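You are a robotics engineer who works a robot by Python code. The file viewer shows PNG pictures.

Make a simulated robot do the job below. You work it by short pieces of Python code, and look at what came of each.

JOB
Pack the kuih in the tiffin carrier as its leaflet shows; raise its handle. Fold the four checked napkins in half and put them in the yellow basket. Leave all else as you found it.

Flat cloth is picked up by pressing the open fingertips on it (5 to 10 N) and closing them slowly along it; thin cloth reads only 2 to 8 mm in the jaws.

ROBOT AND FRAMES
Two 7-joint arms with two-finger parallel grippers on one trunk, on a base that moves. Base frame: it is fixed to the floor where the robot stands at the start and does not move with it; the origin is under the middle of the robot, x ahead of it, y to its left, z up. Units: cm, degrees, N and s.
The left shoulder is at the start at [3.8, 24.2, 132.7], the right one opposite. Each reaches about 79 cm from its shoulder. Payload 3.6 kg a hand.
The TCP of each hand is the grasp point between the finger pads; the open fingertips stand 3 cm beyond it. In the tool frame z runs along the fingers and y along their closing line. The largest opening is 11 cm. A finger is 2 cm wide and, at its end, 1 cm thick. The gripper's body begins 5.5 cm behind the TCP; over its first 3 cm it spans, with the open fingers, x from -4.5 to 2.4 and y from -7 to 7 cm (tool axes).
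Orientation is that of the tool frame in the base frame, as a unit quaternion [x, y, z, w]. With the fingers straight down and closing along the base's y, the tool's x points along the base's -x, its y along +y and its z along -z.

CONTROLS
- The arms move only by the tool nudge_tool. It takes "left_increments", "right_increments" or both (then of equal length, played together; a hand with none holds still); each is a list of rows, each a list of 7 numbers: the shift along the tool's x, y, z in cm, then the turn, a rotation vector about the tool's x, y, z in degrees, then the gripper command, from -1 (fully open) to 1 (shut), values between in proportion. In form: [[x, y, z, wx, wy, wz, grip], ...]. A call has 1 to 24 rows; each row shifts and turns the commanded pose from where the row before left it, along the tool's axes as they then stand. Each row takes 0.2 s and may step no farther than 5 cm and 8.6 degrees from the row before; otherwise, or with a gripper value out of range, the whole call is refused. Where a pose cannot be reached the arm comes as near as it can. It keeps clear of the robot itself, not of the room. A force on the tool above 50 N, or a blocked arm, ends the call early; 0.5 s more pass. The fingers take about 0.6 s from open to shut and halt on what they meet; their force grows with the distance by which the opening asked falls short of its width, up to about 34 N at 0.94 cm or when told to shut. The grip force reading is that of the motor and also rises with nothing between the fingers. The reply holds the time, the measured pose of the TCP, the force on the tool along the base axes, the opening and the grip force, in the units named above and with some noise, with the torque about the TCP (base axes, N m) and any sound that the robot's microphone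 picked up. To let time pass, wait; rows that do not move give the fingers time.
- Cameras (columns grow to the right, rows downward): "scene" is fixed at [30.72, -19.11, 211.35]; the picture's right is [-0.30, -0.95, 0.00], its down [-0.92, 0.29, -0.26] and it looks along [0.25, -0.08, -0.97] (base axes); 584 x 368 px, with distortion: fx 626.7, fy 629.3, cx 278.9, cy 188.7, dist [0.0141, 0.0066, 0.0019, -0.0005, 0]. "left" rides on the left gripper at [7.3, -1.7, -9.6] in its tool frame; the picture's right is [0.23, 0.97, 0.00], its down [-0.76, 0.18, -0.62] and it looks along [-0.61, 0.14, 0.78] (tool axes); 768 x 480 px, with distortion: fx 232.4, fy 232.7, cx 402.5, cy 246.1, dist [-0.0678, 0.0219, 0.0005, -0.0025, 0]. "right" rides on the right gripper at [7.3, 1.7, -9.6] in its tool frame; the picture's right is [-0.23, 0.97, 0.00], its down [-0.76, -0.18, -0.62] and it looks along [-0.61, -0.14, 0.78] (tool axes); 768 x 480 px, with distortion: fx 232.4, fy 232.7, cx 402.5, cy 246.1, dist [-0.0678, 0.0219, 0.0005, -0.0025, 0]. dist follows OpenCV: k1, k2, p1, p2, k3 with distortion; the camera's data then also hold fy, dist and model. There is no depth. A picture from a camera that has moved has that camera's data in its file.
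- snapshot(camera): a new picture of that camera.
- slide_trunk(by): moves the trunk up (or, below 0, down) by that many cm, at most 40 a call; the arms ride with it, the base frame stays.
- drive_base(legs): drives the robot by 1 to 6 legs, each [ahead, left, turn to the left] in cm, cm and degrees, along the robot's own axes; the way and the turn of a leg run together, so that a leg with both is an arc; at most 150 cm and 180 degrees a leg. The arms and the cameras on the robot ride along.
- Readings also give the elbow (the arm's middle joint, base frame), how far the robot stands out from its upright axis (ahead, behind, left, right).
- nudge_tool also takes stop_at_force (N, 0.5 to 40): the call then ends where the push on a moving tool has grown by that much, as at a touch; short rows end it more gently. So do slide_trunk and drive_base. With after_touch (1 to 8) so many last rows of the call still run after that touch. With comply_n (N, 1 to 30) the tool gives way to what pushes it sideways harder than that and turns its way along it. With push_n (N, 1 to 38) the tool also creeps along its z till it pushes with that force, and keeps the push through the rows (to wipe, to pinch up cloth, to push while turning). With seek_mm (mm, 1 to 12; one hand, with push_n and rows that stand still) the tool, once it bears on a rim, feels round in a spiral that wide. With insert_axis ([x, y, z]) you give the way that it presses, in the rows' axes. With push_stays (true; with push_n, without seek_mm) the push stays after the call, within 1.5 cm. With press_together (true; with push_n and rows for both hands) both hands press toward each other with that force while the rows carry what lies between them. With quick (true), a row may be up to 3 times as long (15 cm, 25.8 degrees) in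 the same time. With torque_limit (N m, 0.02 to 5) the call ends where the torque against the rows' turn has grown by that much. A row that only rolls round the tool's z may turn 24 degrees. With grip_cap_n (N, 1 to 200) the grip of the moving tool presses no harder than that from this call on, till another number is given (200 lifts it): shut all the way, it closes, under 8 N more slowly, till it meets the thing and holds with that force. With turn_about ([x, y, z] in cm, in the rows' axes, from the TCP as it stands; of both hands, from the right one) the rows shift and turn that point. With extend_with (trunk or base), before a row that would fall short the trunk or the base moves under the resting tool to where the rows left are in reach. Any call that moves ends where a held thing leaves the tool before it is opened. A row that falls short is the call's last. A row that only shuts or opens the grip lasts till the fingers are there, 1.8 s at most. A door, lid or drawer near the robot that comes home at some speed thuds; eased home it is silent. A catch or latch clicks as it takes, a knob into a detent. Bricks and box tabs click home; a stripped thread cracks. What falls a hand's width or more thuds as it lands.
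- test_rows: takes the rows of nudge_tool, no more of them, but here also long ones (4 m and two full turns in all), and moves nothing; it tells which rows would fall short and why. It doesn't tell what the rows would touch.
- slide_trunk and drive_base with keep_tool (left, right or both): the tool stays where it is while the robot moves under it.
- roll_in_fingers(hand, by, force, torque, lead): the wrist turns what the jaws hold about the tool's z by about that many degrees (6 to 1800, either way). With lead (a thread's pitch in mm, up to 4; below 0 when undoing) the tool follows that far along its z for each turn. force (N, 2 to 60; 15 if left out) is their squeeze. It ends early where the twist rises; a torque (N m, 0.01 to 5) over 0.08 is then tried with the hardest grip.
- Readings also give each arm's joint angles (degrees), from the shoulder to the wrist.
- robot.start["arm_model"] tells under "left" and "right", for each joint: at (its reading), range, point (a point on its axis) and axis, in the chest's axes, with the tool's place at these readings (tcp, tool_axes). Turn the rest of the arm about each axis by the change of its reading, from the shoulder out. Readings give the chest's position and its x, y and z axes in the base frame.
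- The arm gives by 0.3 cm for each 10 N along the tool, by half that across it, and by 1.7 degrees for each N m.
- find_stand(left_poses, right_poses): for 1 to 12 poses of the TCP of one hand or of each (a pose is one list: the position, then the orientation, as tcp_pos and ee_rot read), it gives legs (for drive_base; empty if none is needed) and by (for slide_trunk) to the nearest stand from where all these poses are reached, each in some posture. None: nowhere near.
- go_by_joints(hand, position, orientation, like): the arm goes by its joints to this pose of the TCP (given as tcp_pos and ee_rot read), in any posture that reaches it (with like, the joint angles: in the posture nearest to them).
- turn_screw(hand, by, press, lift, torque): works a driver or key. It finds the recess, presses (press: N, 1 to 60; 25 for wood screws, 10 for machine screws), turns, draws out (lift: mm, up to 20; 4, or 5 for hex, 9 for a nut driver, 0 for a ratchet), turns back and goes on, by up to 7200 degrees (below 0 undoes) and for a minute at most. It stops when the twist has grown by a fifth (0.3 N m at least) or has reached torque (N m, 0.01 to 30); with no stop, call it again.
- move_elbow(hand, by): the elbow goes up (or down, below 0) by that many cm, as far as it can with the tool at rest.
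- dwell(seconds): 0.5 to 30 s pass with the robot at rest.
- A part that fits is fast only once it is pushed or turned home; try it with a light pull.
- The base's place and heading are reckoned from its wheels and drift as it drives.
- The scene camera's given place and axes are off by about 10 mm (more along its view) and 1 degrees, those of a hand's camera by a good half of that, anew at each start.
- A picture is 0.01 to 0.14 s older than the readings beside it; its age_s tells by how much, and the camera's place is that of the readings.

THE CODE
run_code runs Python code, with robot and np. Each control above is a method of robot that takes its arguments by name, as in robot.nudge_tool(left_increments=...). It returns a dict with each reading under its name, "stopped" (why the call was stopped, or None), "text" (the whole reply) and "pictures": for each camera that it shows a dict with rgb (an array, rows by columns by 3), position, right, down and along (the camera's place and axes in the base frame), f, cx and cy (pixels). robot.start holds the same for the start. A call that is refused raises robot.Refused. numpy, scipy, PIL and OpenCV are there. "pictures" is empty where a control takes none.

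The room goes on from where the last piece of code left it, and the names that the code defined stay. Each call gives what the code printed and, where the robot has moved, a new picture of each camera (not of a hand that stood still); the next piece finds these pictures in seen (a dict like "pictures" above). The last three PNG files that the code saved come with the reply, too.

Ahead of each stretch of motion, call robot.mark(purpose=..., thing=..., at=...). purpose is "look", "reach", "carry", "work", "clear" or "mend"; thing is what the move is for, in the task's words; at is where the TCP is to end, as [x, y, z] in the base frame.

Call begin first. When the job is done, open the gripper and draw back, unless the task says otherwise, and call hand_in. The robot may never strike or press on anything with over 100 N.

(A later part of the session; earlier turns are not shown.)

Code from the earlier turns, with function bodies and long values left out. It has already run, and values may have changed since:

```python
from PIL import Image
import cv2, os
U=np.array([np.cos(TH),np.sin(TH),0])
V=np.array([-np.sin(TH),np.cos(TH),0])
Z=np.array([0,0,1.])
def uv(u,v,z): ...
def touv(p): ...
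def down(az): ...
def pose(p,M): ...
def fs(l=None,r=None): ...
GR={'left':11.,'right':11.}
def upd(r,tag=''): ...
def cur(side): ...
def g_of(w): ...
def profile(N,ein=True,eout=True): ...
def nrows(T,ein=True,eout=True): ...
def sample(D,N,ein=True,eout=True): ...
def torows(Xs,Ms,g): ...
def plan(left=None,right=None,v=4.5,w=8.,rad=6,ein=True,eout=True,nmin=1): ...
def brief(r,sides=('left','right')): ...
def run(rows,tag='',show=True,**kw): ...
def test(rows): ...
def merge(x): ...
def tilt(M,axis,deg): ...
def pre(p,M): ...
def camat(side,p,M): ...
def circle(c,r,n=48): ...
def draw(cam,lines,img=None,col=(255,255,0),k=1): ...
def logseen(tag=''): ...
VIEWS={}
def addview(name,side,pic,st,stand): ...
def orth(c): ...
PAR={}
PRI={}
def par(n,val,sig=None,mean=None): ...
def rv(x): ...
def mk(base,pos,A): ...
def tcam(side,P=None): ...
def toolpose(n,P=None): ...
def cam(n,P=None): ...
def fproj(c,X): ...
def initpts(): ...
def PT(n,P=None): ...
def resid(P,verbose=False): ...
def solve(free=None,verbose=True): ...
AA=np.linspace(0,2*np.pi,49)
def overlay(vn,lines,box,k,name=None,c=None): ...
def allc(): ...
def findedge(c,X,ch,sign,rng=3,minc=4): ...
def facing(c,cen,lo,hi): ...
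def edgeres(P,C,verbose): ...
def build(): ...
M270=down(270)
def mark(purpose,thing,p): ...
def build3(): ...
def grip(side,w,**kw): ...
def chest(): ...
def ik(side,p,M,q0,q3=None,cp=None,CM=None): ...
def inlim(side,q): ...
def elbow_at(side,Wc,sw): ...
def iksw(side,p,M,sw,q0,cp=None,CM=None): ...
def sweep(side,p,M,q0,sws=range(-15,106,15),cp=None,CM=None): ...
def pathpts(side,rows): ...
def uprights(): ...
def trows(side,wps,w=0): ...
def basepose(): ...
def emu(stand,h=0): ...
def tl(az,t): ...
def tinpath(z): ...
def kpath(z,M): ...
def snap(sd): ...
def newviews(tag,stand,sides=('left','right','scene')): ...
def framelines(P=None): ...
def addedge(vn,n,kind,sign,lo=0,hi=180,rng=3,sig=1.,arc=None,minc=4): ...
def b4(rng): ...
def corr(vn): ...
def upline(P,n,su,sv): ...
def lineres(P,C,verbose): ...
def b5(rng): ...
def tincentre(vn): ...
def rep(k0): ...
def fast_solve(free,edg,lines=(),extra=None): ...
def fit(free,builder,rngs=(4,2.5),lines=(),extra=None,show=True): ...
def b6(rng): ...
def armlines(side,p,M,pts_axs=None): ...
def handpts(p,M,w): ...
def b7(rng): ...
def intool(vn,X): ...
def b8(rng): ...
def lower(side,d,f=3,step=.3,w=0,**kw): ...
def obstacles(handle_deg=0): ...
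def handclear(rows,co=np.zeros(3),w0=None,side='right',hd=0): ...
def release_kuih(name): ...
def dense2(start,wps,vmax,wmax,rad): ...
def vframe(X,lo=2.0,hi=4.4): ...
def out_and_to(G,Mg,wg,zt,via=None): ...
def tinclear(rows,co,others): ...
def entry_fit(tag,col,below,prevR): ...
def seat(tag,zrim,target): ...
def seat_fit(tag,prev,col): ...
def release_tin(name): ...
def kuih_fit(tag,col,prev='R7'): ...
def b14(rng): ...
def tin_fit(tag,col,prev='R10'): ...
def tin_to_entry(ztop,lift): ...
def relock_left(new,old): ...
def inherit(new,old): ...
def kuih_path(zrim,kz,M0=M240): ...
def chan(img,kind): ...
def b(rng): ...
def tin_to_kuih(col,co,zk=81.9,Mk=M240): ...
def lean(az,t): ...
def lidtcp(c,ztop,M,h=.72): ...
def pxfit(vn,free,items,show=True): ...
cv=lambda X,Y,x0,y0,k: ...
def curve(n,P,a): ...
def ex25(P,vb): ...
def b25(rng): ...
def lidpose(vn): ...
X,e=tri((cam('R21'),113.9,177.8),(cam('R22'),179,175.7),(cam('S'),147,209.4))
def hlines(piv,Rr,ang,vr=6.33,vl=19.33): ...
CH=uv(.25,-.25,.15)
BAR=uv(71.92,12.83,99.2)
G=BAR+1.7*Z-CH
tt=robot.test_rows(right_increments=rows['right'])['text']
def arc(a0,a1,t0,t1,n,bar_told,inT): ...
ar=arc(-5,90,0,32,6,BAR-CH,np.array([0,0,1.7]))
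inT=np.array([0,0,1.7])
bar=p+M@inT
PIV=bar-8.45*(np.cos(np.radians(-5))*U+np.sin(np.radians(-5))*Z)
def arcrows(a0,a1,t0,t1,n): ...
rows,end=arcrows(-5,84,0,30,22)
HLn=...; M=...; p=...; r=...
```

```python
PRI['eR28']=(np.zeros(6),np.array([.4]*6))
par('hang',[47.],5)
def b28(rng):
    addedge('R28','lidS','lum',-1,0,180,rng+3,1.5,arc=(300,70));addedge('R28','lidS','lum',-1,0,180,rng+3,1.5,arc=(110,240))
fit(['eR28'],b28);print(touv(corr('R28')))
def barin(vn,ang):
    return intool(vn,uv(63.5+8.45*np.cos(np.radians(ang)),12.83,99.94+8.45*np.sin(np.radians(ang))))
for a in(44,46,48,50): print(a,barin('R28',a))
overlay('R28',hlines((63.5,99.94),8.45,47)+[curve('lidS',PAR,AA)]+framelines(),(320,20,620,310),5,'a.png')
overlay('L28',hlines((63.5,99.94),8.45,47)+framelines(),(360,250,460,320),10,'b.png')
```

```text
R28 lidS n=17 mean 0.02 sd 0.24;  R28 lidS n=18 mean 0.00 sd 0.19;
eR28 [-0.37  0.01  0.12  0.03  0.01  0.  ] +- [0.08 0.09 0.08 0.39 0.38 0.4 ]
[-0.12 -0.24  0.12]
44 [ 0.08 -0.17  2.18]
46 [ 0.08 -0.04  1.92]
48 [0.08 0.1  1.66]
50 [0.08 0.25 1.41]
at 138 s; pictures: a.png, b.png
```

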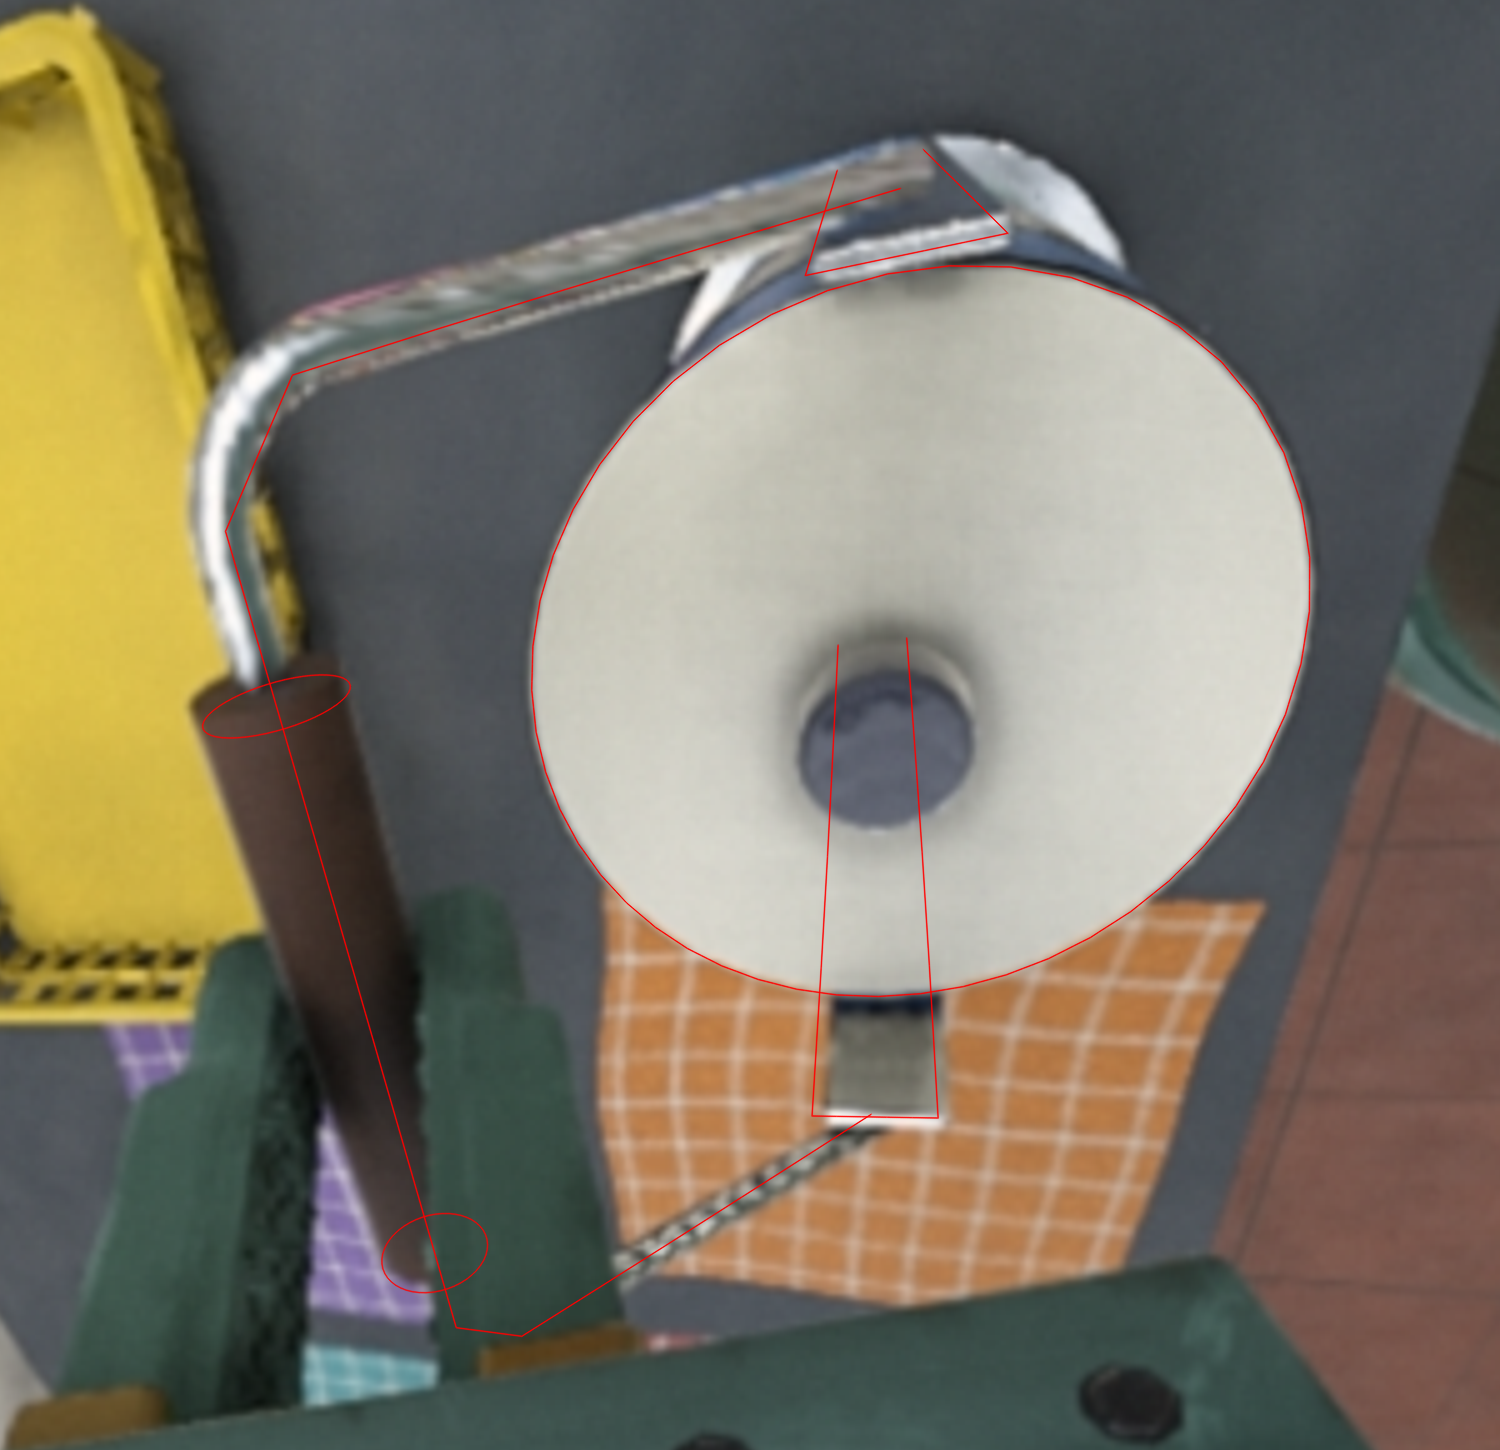

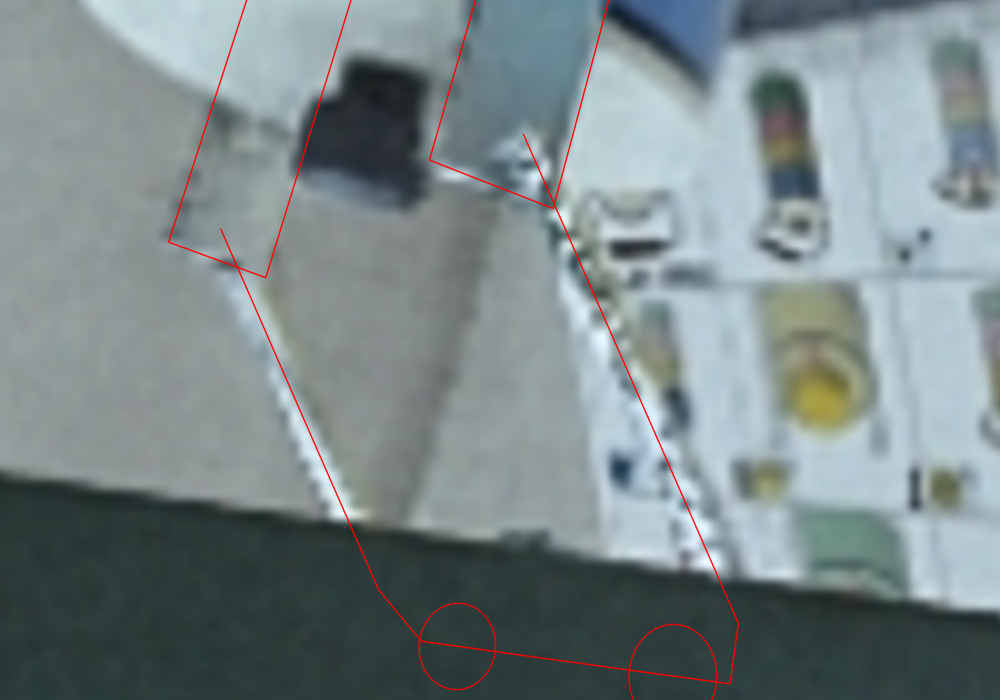

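```python
def arcrows(a0,a1,t0,t1,r0,r1,n):
    p,M=cur('right');Xs=[p];Ms=[M];w=profile(n);fs=np.cumsum(w)/w.sum()
    for f in fs:
        a=np.radians(a0+(a1-a0)*f);Mt=tilt(M270,V,-(t0+(t1-t0)*f))
        Xs.append(PIV+(r0+(r1-r0)*f)*(np.cos(a)*U+np.sin(a)*Z)-Mt@inT);Ms.append(Mt)
    return {'right':torows(np.array(Xs),np.array(Ms),np.zeros(n+1))},Xs[-1]
rows,end=arcrows(46.8,87,18,30,8.85,8.72,12)
mark('work','handle of the tiffin carrier',end);r=run(rows,'arc2',stop_at_force=7)
def handle_check(tag,ang):
    P=newviews(tag,2);inherit('R'+tag,'R28');inherit('L'+tag,'L6');PRI['eR'+tag]=(np.zeros(6),np.array([.4]*6))
    p,M=cur('right');b_=touv(p+M@inT-PIV);print('told angle',np.degrees(np.arctan2(b_[2],b_[0])),np.hypot(b_[0],b_[2]))
    HLn=hlines((63.5,99.94),8.45,ang)+framelines()+[curve('base',PAR,AA),curve('lidS',PAR,AA)]
    overlay('L'+tag,HLn,(350,230,470,320),9,'b.png');overlay('S'+tag,HLn,(40,150,180,280),6,'c.png')
handle_check('29',90)
```

```text
t 140.8 stopped: None
 right uv[ 62.89  13.16 109.97] az 270.2 z[ 0.5  -0.   -0.86] F[1.71 2.17 3.5 ] M[ 0.07  0.04 -0.03] open 1.54 gf 6.9 q[ 14  14 -46 130 122 140  82] el[ 40.03  -7.55 111.09]
  | right joints allow a turn about the tool's z of: [60.0, -310.0]
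told angle 87.87687092837469 8.750801052461151
at 141 s; pictures: scene, right, b.png, c.png
```

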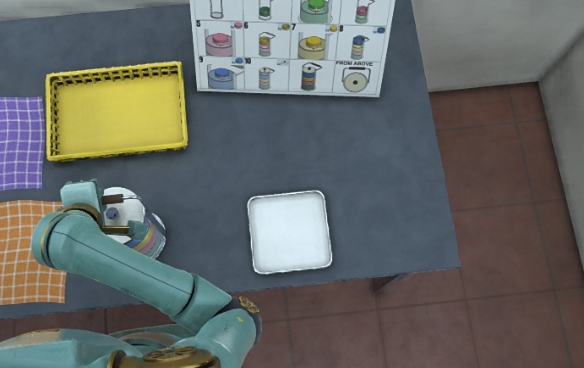

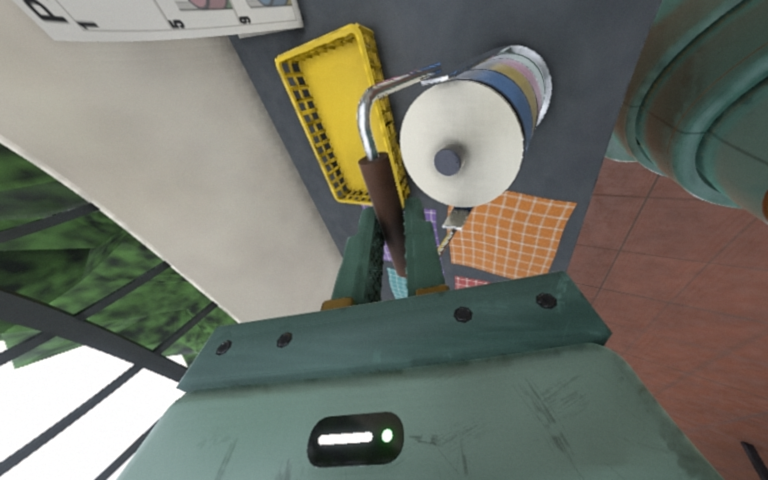

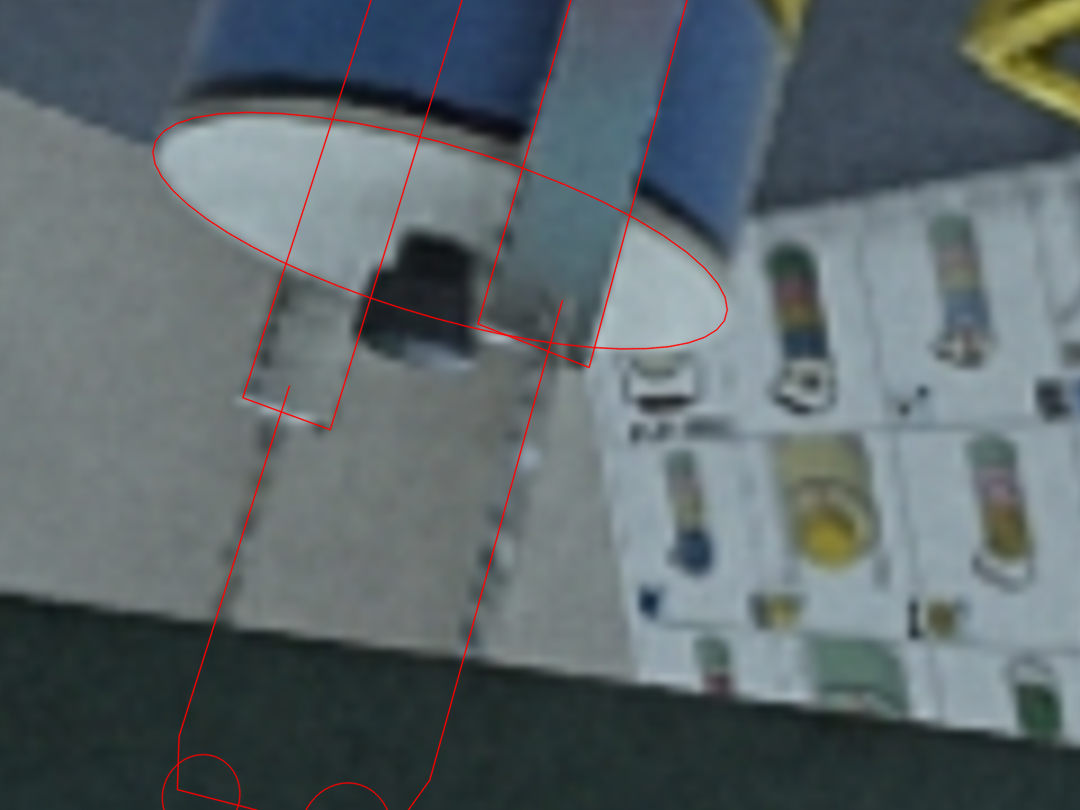

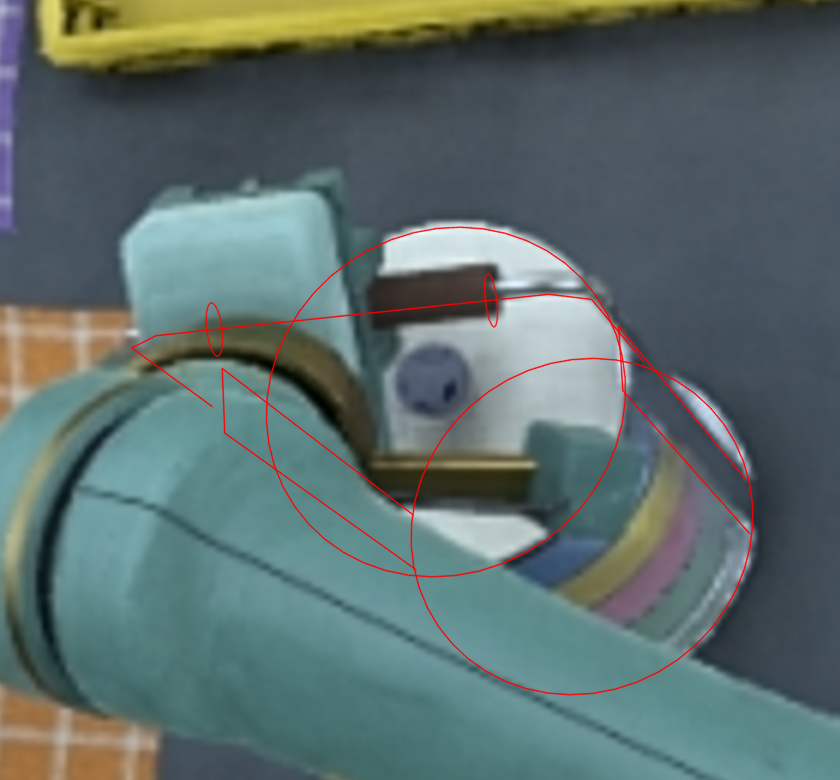

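```python
import inspect
print(cur('right'))
```

```text
(array([ 64.25,   0.69, 109.97]), array([[-0.19, -0.85,  0.49],
       [-0.98,  0.16, -0.1 ],
       [ 0.  , -0.5 , -0.86]]))
at 141 s; pictures: none, as the robot has not moved
```

```python
print(touv(PIV),inT,GR)
for n in ['L29','R29','S29']:
    Image.fromarray(VIEWS[n]['pic']['rgb']).resize((1536,960) if n[0]!='S' else (1168,736),Image.BICUBIC).save(n+'.png')
```

```text
[63.42 13.11 99.76] [0.  0.  1.7] {'left': 11.0, 'right': 0.0}
at 141 s; pictures: L29.png, R29.png, S29.png
```

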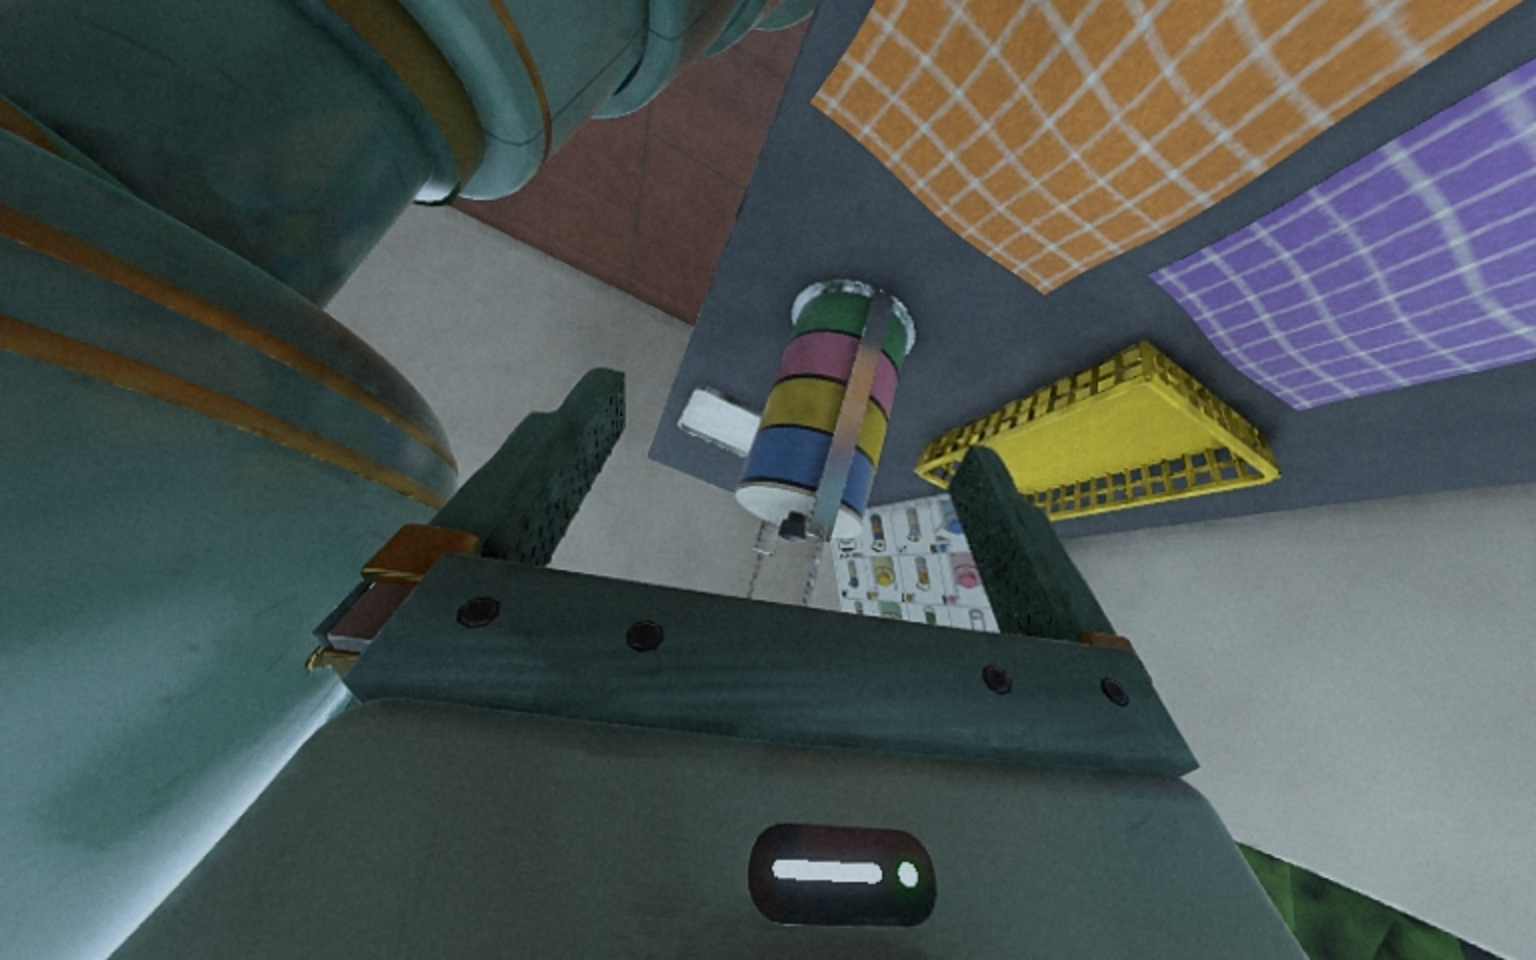

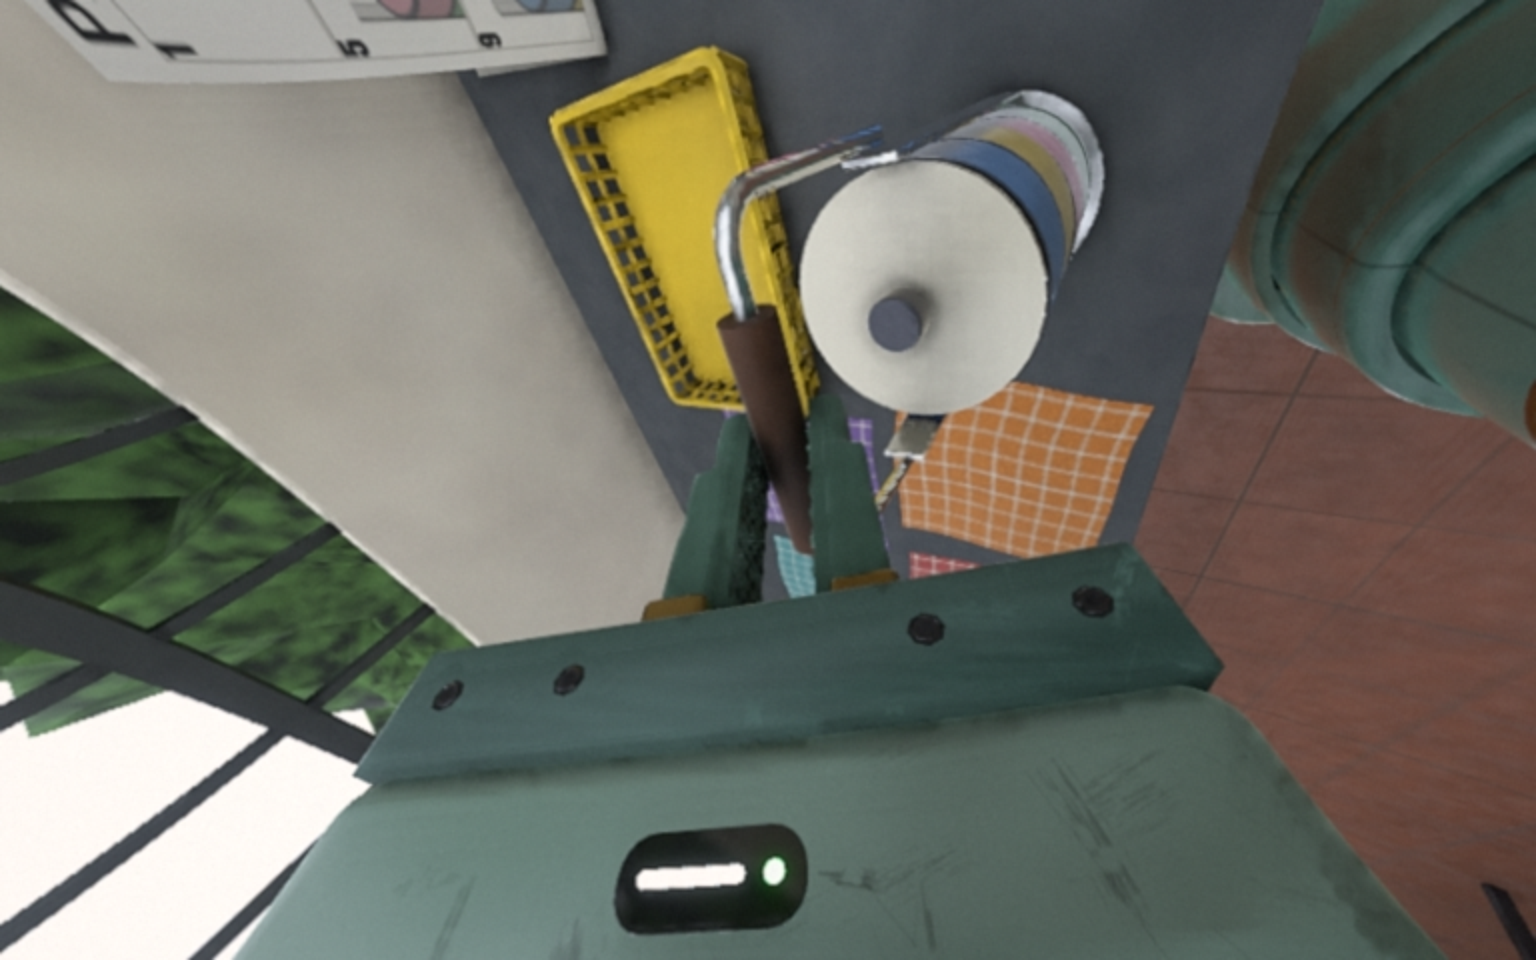

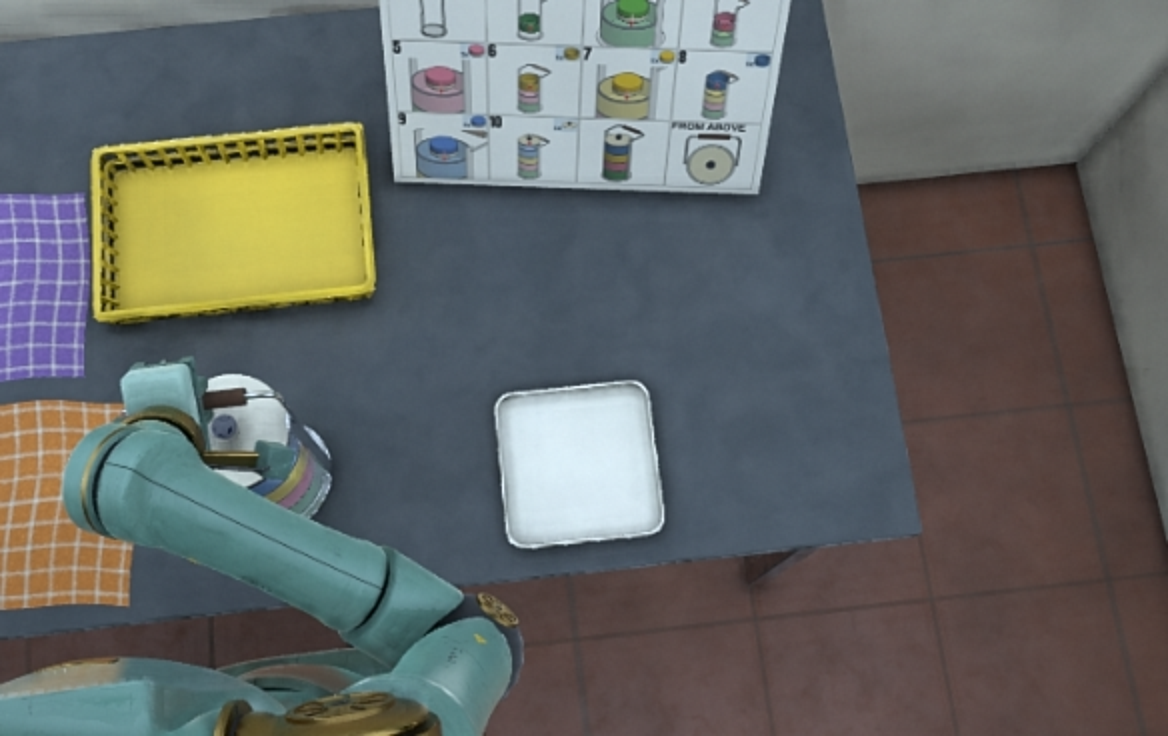

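```python
p,M=cur('right')
d=M.T@(-0.27*U)
mark('work','handle of the tiffin carrier',p-0.27*U)
r=run({'right':[[float(d[0]),float(d[1]),float(d[2]),0,0,0,1.0]]})
mark('clear','handle of the tiffin carrier',p-0.27*U)
r=run({'right':[[0,0,0,0,0,0,g_of(4.5)]]})
handle_check('30',90)
Image.fromarray(VIEWS['R30']['pic']['rgb']).resize((1536,960),Image.BICUBIC).save('a.png')
```

```text
t 141.4 stopped: None
 right uv[ 62.62  13.13 109.96] az 270.1 z[ 0.5  -0.   -0.87] F[0.88 1.19 4.  ] M[ 0.07 -0.05 -0.03] open 1.54 gf 7.5 q[ 14  14 -46 131 122 141  82] el[ 39.95  -7.6  111.08]
  | right joints allow a turn about the tool's z of: [60.0, -310.0]
t 141.9 stopped: None
 right uv[ 62.59  13.02 109.81] az 270.1 z[ 0.5  -0.   -0.87] F[ 0.31 -0.04  0.4 ] M[0.02 0.06 0.01] open 4.55 gf 0.1 q[ 14  14 -46 131 122 140  83] el[ 39.72  -7.63 111.01]
  | right joints allow a turn about the tool's z of: [60.0, -310.0]
told angle 89.85820133544787 8.582157892525782
at 142 s; pictures: scene, right, b.png, c.png, a.png
```

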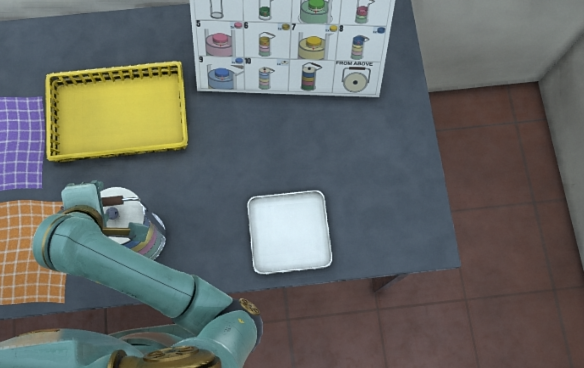

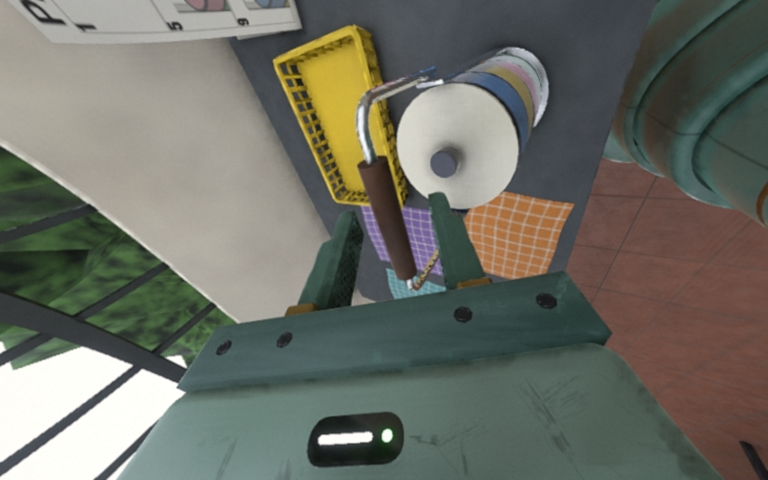

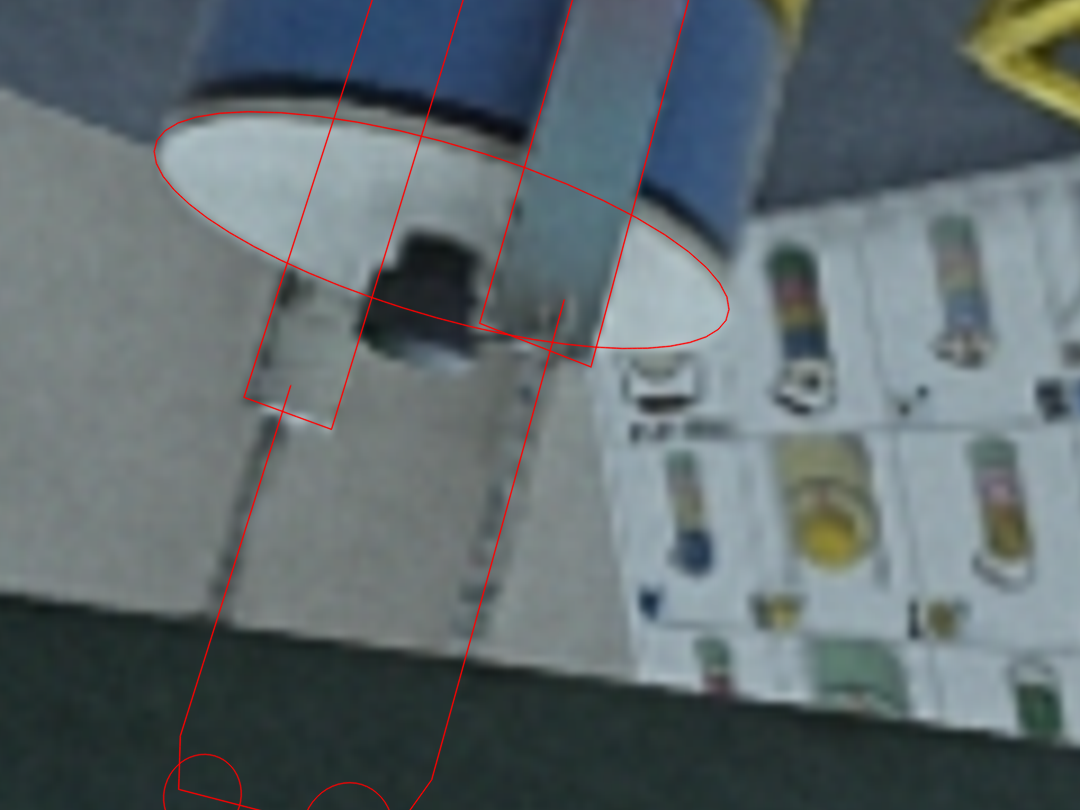

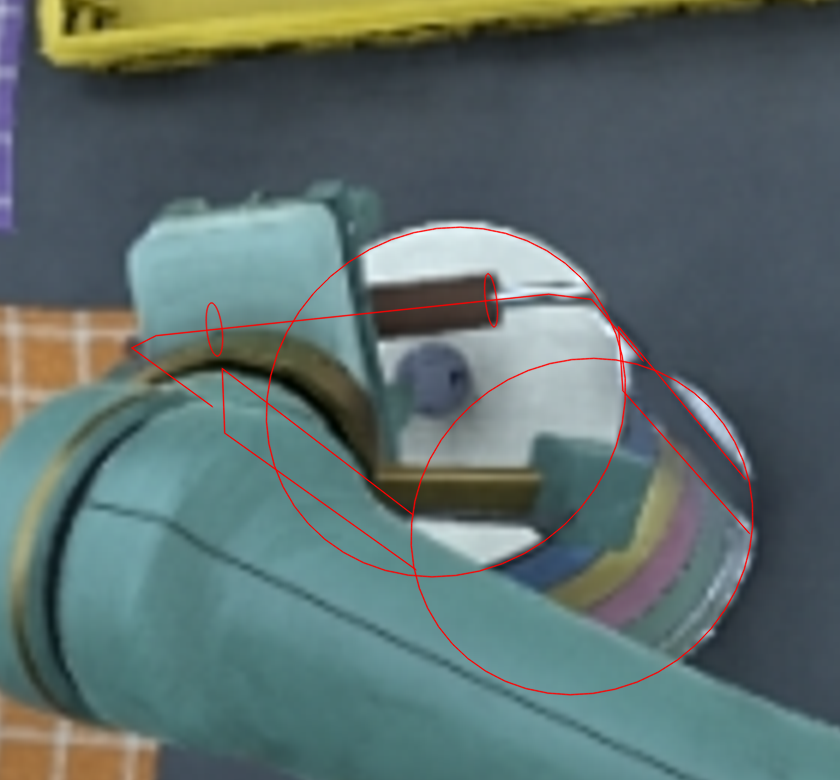

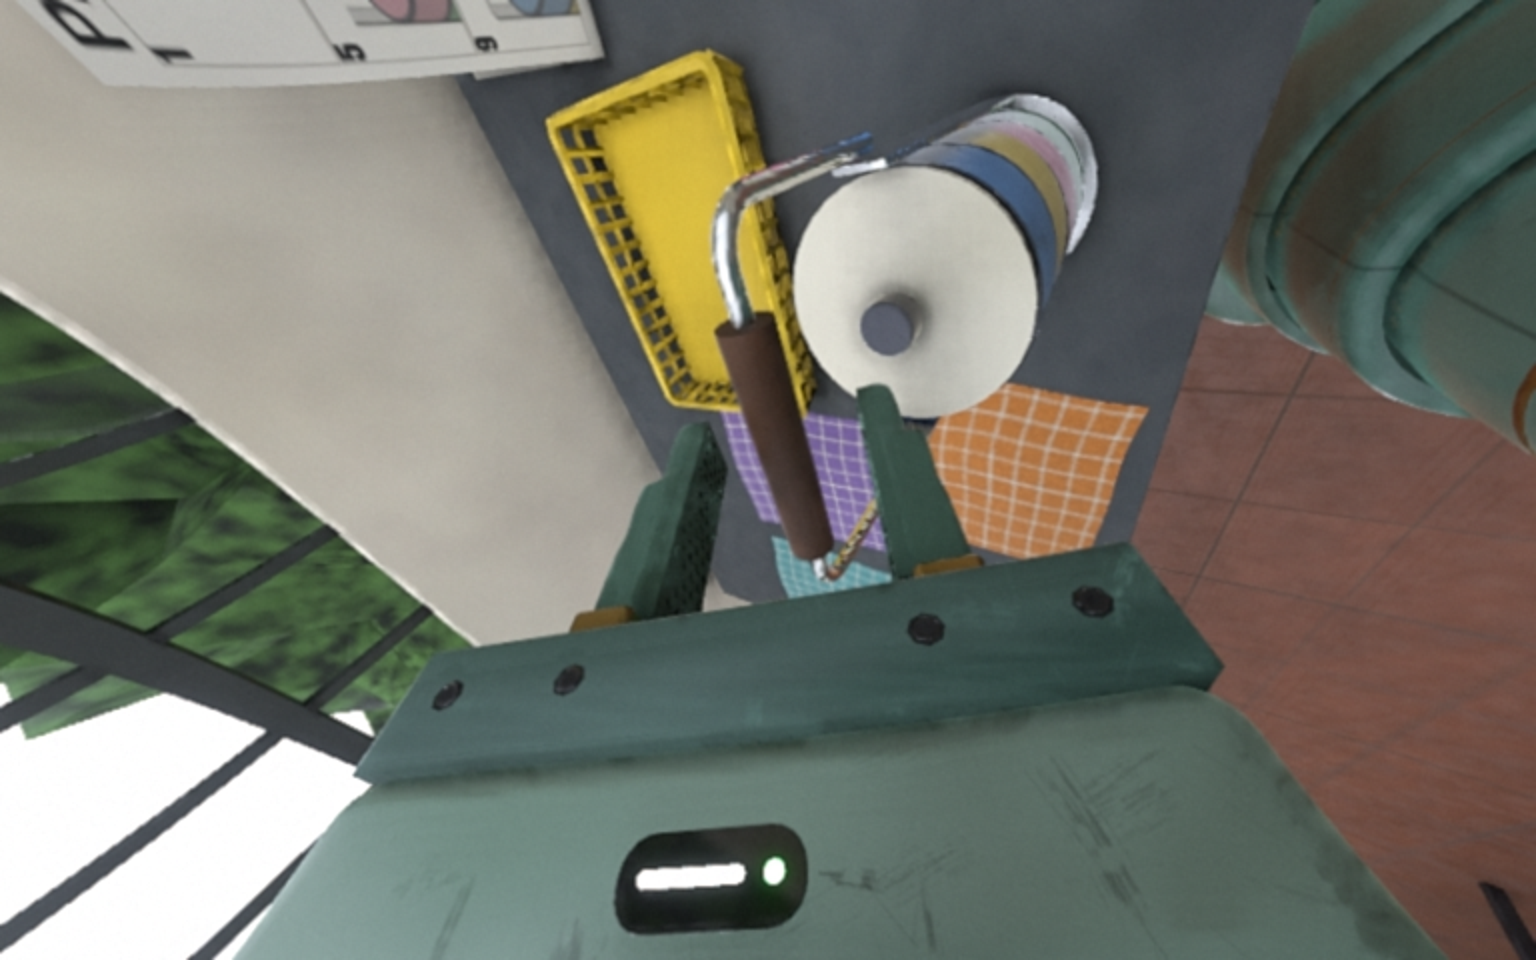

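```python
print(list(VIEWS))
def ortho(c,u0,u1,v0,v1,z=77.9,k=10):
    "top view: up = +U, left = +V"
    us=np.linspace(u1,u0,int((u1-u0)*k)+1);vs=np.linspace(v1,v0,int((v1-v0)*k)+1)
    uu,vv=np.meshgrid(us,vs,indexing='ij');X=uu[...,None]*U+vv[...,None]*V+z*Z
    X=X.reshape(-1,3);px=np.array(fproj(c,X));
    if px.shape[0]==2: px=px.T
    px=px[:,:2].reshape(*uu.shape,2).astype(np.float32)
    Y=(X-c['position'])@orth(c);bad=(Y[:,2]<=0.3*np.hypot(Y[:,0],Y[:,1])).reshape(uu.shape)
    im=cv2.remap(np.ascontiguousarray(c['rgb']),px[...,0],px[...,1],cv2.INTER_CUBIC);im[bad]=0
    return im
def gridded(im,u0,u1,v0,v1,k=10,st=10):
    im=im.copy()
    for u in range(int(np.ceil(u0/st))*st,int(u1)+1,st):
        y=int(round((u1-u)*k));cv2.line(im,(0,y),(12,y),(255,255,0),1);cv2.putText(im,str(u),(14,y+4),0,.45,(255,255,0),1)
        for v in range(int(np.ceil(v0/st))*st,int(v1)+1,st):
            x=int(round((v1-v)*k));cv2.drawMarker(im,(x,y),(255,255,0),cv2.MARKER_CROSS,7,1)
    for v in range(int(np.ceil(v0/st))*st,int(v1)+1,st):
        x=int(round((v1-v)*k));cv2.putText(im,str(v),(x-8,14),0,.45,(255,255,0),1)
    return im
B=(44,112,20,90)
names=[n for n in VIEWS if n[0] in 'LR']
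ims=[]
for n in names:
    im=ortho(cam(n),*B,k=3);cv2.putText(im,n,(5,15),0,.5,(255,255,0),1);ims.append(im)
while len(ims)%8: ims.append(ims[0]*0)
Image.fromarray(np.vstack([np.hstack(ims[i:i+8]) for i in range(0,len(ims),8)])).save('a.png')
```

```text
['S', 'L0', 'R0', 'L1', 'R1', 'L2', 'R2', 'R3', 'L4', 'R4', 'L5', 'R5', 'S5', 'L6', 'R6', 'S6', 'L7', 'R7', 'S7', 'L8', 'R8', 'S8', 'L9', 'R9', 'S9', 'L10', 'R10', 'S10', 'L11', 'R11', 'S11', 'L12', 'R12', 'S12', 'L13', 'R13', 'S13', 'L14', 'R14', 'S14', 'L15', 'R15', 'S15', 'L16', 'L17', 'R17', 'S17', 'L18', 'R18', 'S18', 'L19', 'R19', 'S19', 'L20', 'R20', 'S20', 'L21', 'R21', 'S21', 'L22', 'R22', 'S22', 'L23', 'R23', 'S23', 'L24', 'R24', 'S24', 'L25', 'R25', 'S25', 'L26', 'R26', 'S26', 'L27', 'R27', 'S27', 'L28', 'R28', 'S28', 'L29', 'R29', 'S29', 'L30', 'R30', 'S30']
at 142 s; pictures: a.png
```

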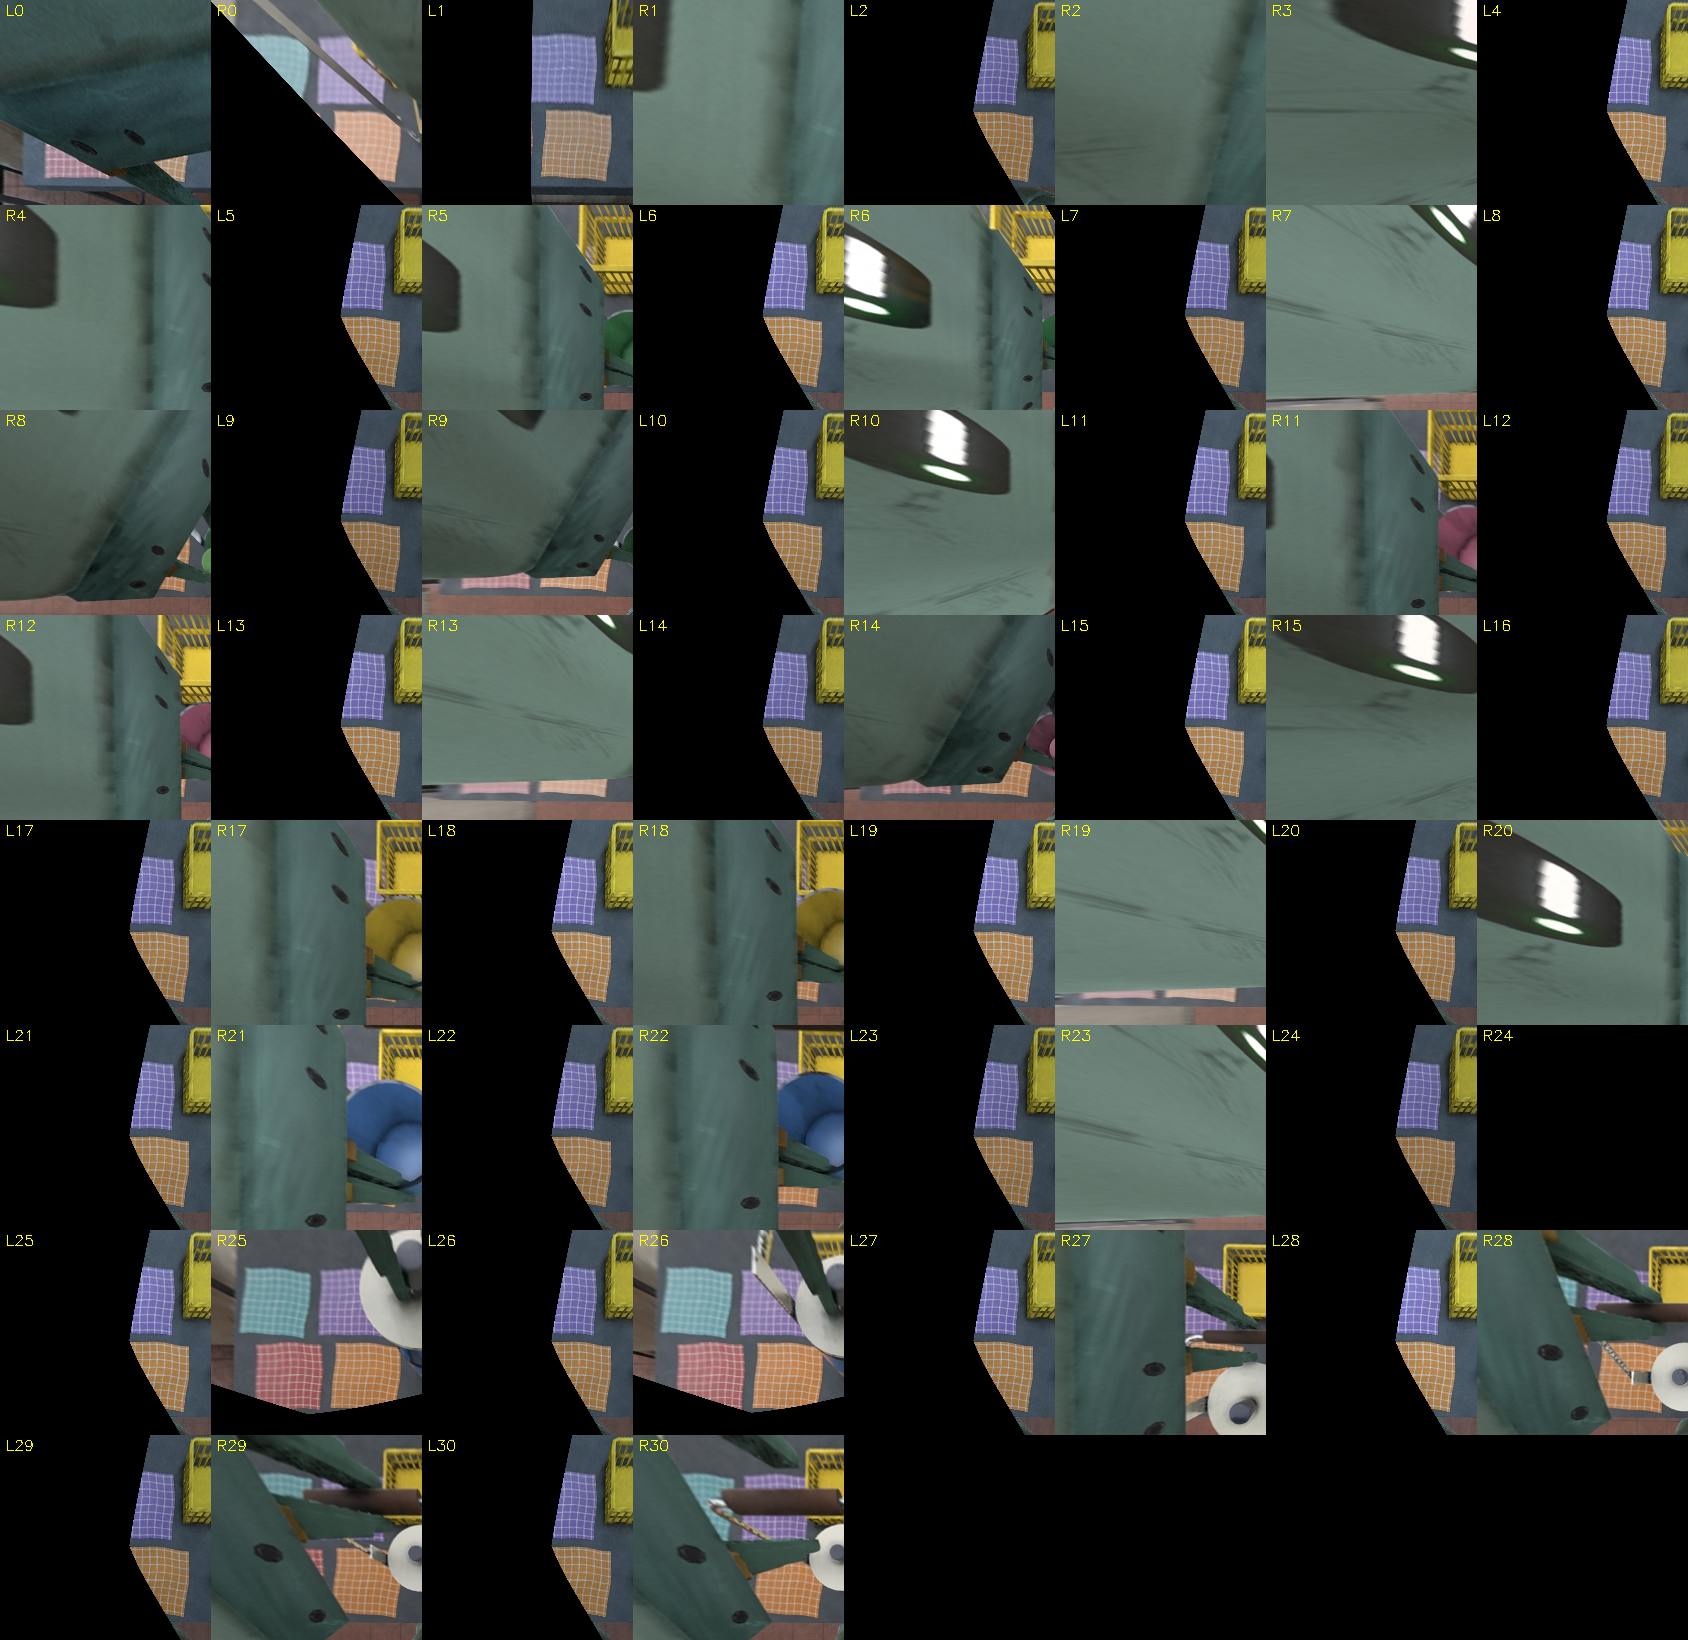

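```python
B=(44,108,22,88)
Image.fromarray(np.hstack([gridded(ortho(cam(n),*B,k=12),*B,k=12) for n in('R25','L1')])).save('a.png')
B=(44,112,-10,60)
Image.fromarray(np.hstack([gridded(ortho(cam(n),*B,k=12),*B,k=12) for n in('S','L29')])).save('b.png')
```

```text
at 142 s; pictures: a.png, b.png
```

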